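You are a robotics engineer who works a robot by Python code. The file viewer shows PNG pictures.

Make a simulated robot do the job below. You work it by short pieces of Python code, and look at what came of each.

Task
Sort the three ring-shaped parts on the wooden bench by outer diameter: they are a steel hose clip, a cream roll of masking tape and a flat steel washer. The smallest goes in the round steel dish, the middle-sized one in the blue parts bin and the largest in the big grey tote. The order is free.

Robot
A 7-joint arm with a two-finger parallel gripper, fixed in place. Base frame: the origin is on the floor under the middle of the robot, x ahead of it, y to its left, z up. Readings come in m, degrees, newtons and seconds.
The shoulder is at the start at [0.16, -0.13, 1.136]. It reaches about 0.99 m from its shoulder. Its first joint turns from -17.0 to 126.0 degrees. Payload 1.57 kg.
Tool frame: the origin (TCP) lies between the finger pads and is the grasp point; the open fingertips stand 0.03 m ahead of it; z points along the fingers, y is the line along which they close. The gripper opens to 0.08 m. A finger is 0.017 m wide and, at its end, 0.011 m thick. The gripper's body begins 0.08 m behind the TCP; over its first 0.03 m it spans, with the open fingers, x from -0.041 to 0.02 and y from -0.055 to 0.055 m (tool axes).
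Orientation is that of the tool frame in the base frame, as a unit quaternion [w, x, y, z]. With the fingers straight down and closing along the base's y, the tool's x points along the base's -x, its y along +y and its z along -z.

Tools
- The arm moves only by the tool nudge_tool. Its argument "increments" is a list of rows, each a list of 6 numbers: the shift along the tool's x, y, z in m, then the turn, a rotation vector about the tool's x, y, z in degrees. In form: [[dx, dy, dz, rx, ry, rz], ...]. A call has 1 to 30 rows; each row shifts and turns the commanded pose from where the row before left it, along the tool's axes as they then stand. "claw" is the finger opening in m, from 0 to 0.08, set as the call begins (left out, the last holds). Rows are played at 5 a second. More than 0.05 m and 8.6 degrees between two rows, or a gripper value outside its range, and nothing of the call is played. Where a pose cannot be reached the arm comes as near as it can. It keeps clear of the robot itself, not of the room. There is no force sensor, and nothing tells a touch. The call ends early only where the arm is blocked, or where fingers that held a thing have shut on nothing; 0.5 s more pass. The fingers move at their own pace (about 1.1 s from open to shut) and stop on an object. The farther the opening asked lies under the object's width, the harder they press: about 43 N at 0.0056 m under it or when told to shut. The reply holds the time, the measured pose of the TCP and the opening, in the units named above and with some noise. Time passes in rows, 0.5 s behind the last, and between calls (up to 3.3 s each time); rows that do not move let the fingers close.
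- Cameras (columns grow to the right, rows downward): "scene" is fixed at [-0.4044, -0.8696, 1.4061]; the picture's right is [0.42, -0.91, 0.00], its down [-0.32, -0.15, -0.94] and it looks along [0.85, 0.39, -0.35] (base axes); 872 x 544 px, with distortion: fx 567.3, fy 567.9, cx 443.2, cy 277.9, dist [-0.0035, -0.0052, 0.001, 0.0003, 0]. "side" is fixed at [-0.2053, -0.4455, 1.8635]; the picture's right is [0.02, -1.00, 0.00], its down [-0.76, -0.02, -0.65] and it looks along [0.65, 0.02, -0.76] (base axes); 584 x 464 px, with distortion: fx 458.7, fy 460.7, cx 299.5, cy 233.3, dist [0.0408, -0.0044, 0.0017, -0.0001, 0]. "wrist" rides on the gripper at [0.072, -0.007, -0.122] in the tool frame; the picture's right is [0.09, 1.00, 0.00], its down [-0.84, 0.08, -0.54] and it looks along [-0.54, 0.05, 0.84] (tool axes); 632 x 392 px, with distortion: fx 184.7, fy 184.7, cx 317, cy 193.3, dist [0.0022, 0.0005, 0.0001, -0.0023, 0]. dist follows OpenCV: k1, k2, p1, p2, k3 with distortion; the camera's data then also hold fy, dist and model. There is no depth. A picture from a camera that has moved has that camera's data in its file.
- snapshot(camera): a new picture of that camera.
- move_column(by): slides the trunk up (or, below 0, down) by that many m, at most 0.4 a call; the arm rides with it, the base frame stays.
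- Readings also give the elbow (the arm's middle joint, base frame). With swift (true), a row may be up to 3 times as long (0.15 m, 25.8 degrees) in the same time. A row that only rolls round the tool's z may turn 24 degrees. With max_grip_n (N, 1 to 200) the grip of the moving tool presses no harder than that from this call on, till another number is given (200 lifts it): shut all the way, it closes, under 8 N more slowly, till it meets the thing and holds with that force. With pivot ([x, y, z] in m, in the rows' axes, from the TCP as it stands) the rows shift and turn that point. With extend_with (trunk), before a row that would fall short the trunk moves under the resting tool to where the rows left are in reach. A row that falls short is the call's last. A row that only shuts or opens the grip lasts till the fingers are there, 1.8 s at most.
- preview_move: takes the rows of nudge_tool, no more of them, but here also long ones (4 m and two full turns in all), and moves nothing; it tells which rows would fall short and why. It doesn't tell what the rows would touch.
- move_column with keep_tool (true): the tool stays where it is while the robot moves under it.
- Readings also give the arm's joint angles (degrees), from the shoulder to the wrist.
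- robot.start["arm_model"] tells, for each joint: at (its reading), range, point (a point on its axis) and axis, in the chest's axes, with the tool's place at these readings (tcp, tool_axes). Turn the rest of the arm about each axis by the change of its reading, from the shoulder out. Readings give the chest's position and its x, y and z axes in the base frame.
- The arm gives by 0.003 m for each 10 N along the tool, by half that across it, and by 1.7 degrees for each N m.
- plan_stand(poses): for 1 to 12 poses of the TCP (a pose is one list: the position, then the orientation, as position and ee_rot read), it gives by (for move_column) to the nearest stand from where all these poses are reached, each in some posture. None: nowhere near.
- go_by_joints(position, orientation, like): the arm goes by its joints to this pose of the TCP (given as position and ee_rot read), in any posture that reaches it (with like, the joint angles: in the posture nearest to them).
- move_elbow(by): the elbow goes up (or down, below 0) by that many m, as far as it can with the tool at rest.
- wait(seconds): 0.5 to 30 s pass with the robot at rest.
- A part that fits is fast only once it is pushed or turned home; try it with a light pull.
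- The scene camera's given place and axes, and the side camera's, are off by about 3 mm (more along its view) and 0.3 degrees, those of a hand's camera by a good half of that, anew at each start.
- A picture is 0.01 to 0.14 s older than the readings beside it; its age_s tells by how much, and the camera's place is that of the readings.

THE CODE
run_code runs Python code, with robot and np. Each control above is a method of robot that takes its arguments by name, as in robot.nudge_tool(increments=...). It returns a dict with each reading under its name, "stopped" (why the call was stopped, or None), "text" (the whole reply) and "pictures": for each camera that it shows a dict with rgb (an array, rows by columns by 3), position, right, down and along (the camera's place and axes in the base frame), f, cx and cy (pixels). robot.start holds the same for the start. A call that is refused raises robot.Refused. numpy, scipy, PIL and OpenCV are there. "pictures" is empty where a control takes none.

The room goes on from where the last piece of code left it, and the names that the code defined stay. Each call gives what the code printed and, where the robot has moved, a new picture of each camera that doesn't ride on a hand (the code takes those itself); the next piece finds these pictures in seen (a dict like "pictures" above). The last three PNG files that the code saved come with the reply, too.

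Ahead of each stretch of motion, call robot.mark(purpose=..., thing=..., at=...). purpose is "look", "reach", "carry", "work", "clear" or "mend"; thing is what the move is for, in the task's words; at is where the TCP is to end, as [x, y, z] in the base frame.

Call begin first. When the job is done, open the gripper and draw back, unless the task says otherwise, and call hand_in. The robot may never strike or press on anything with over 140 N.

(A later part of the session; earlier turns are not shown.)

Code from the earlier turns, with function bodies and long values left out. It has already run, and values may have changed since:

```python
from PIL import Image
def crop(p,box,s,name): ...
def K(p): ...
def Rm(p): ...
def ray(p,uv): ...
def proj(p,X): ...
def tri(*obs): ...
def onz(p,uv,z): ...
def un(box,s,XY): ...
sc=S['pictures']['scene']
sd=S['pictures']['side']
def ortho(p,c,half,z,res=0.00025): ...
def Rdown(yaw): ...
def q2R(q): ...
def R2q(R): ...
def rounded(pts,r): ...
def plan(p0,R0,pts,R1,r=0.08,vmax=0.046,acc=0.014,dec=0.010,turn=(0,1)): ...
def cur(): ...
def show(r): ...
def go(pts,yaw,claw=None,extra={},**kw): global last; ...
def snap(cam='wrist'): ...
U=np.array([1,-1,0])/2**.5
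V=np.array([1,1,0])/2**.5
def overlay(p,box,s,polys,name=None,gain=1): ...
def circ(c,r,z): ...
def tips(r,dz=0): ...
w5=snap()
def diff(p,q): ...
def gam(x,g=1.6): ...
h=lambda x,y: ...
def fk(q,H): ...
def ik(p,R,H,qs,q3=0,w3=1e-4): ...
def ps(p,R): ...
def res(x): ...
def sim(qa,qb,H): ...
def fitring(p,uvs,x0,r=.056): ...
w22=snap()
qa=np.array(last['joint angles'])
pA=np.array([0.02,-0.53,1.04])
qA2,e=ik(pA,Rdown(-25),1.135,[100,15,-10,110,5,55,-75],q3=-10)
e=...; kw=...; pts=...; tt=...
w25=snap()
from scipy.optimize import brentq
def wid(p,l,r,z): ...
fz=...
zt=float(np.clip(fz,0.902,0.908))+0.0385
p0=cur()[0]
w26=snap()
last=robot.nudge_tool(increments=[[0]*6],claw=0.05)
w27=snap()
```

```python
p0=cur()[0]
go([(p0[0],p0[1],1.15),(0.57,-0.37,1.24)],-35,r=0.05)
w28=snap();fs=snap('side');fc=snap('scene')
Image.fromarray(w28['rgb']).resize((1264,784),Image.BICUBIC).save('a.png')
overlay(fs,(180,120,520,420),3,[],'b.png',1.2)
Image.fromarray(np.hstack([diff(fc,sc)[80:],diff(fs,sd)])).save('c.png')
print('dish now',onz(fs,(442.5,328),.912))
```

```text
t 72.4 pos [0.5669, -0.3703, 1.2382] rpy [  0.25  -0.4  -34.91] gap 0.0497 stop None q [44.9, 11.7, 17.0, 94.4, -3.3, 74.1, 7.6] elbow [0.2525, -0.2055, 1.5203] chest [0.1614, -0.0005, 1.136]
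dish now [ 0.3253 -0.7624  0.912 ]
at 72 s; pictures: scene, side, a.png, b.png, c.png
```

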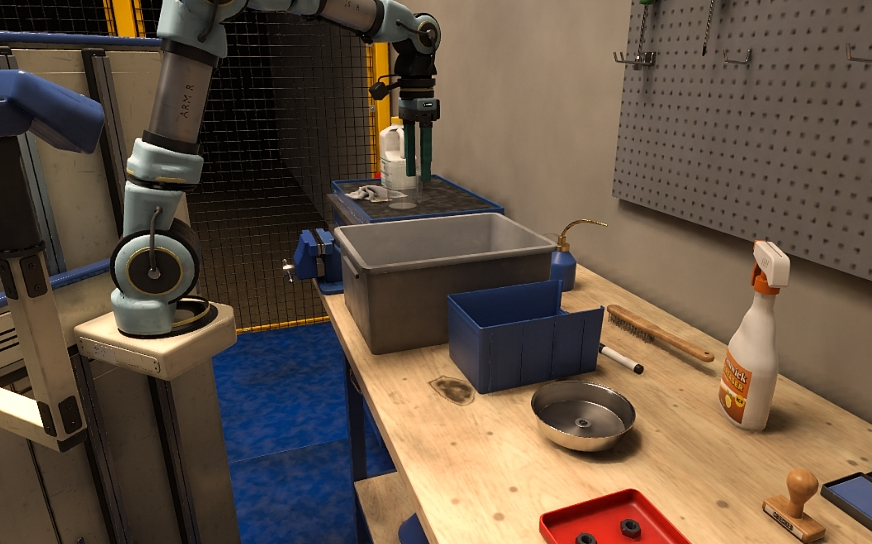

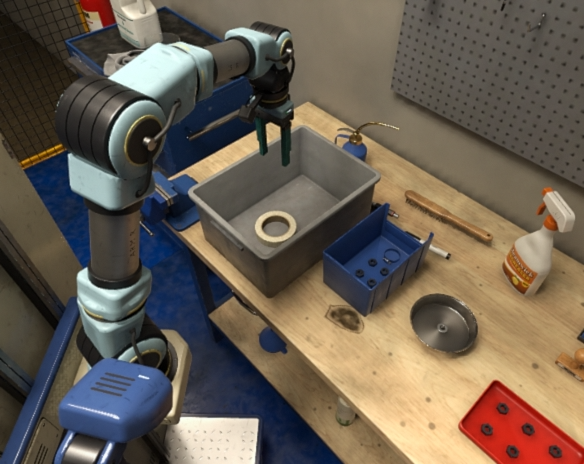

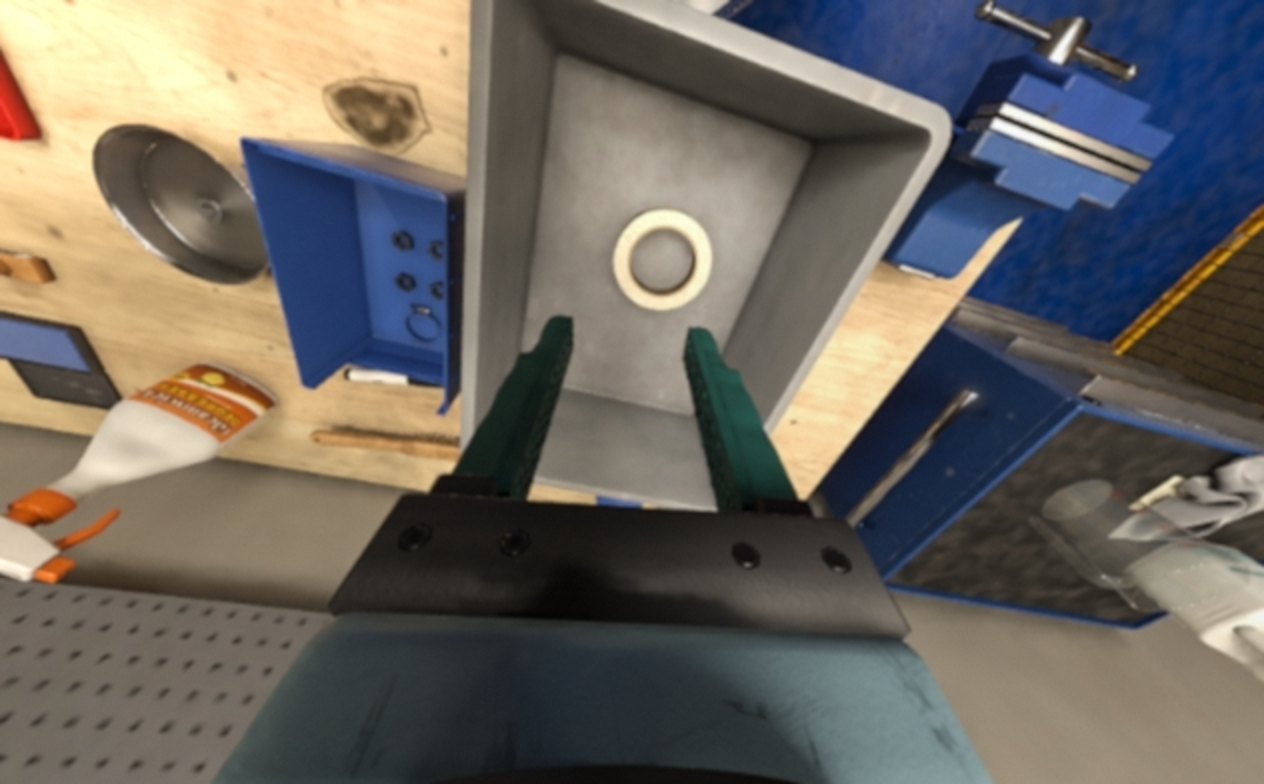

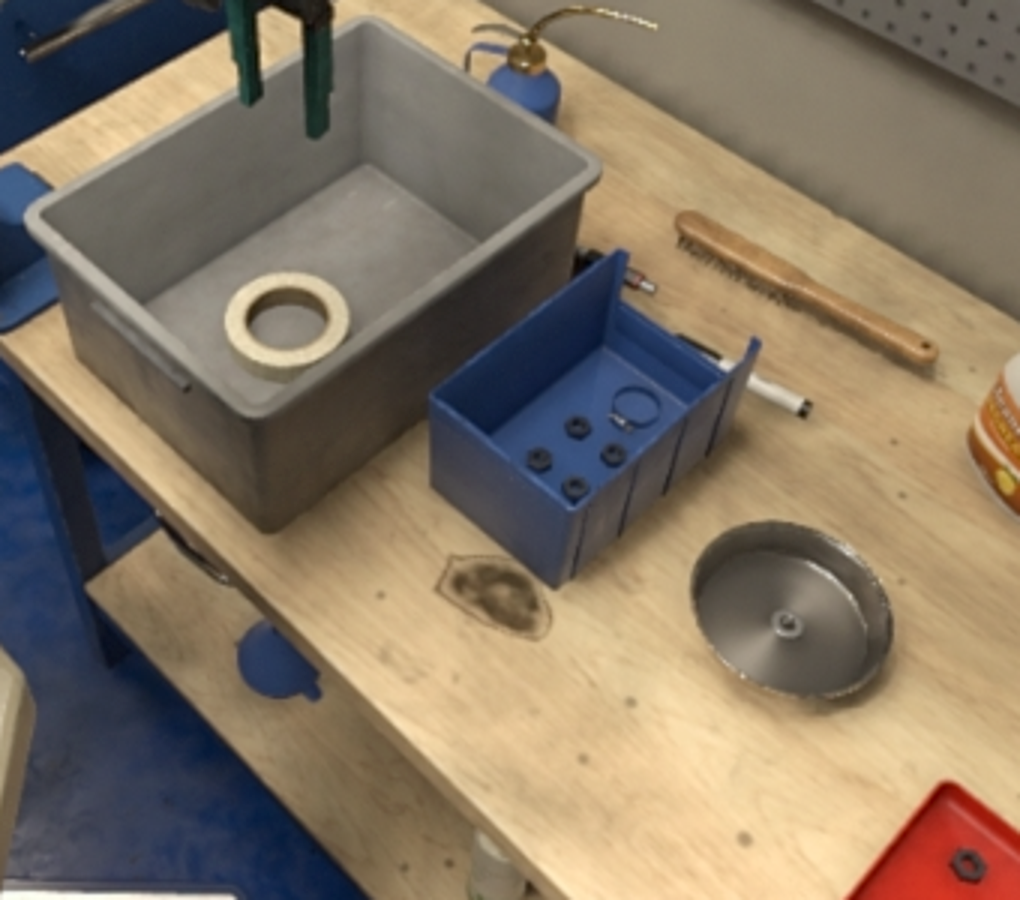

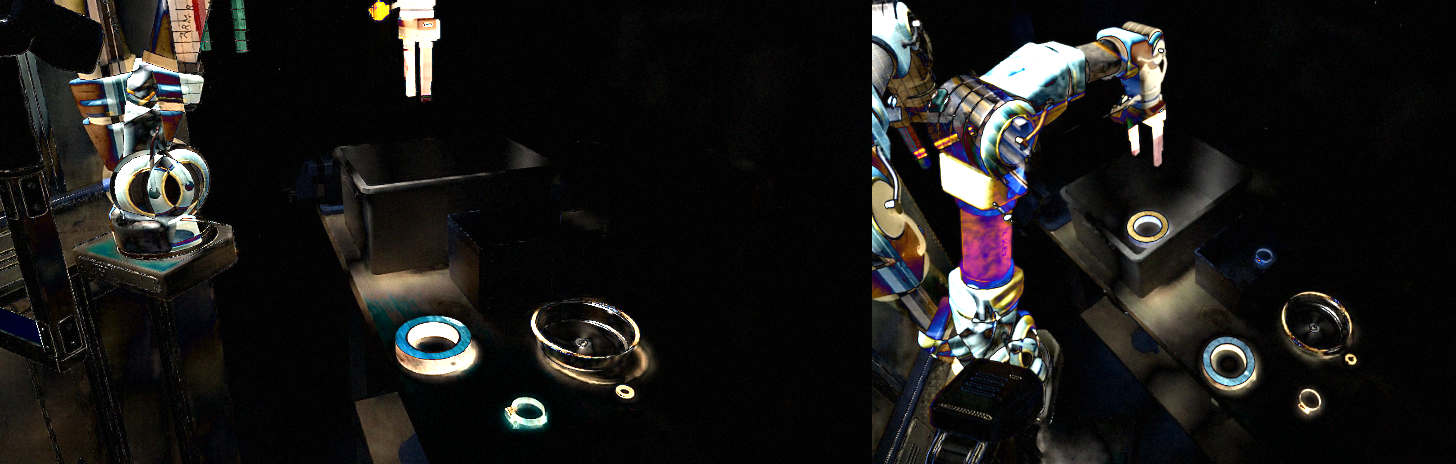

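Request:
hand_in()

```text
Handed in.
```

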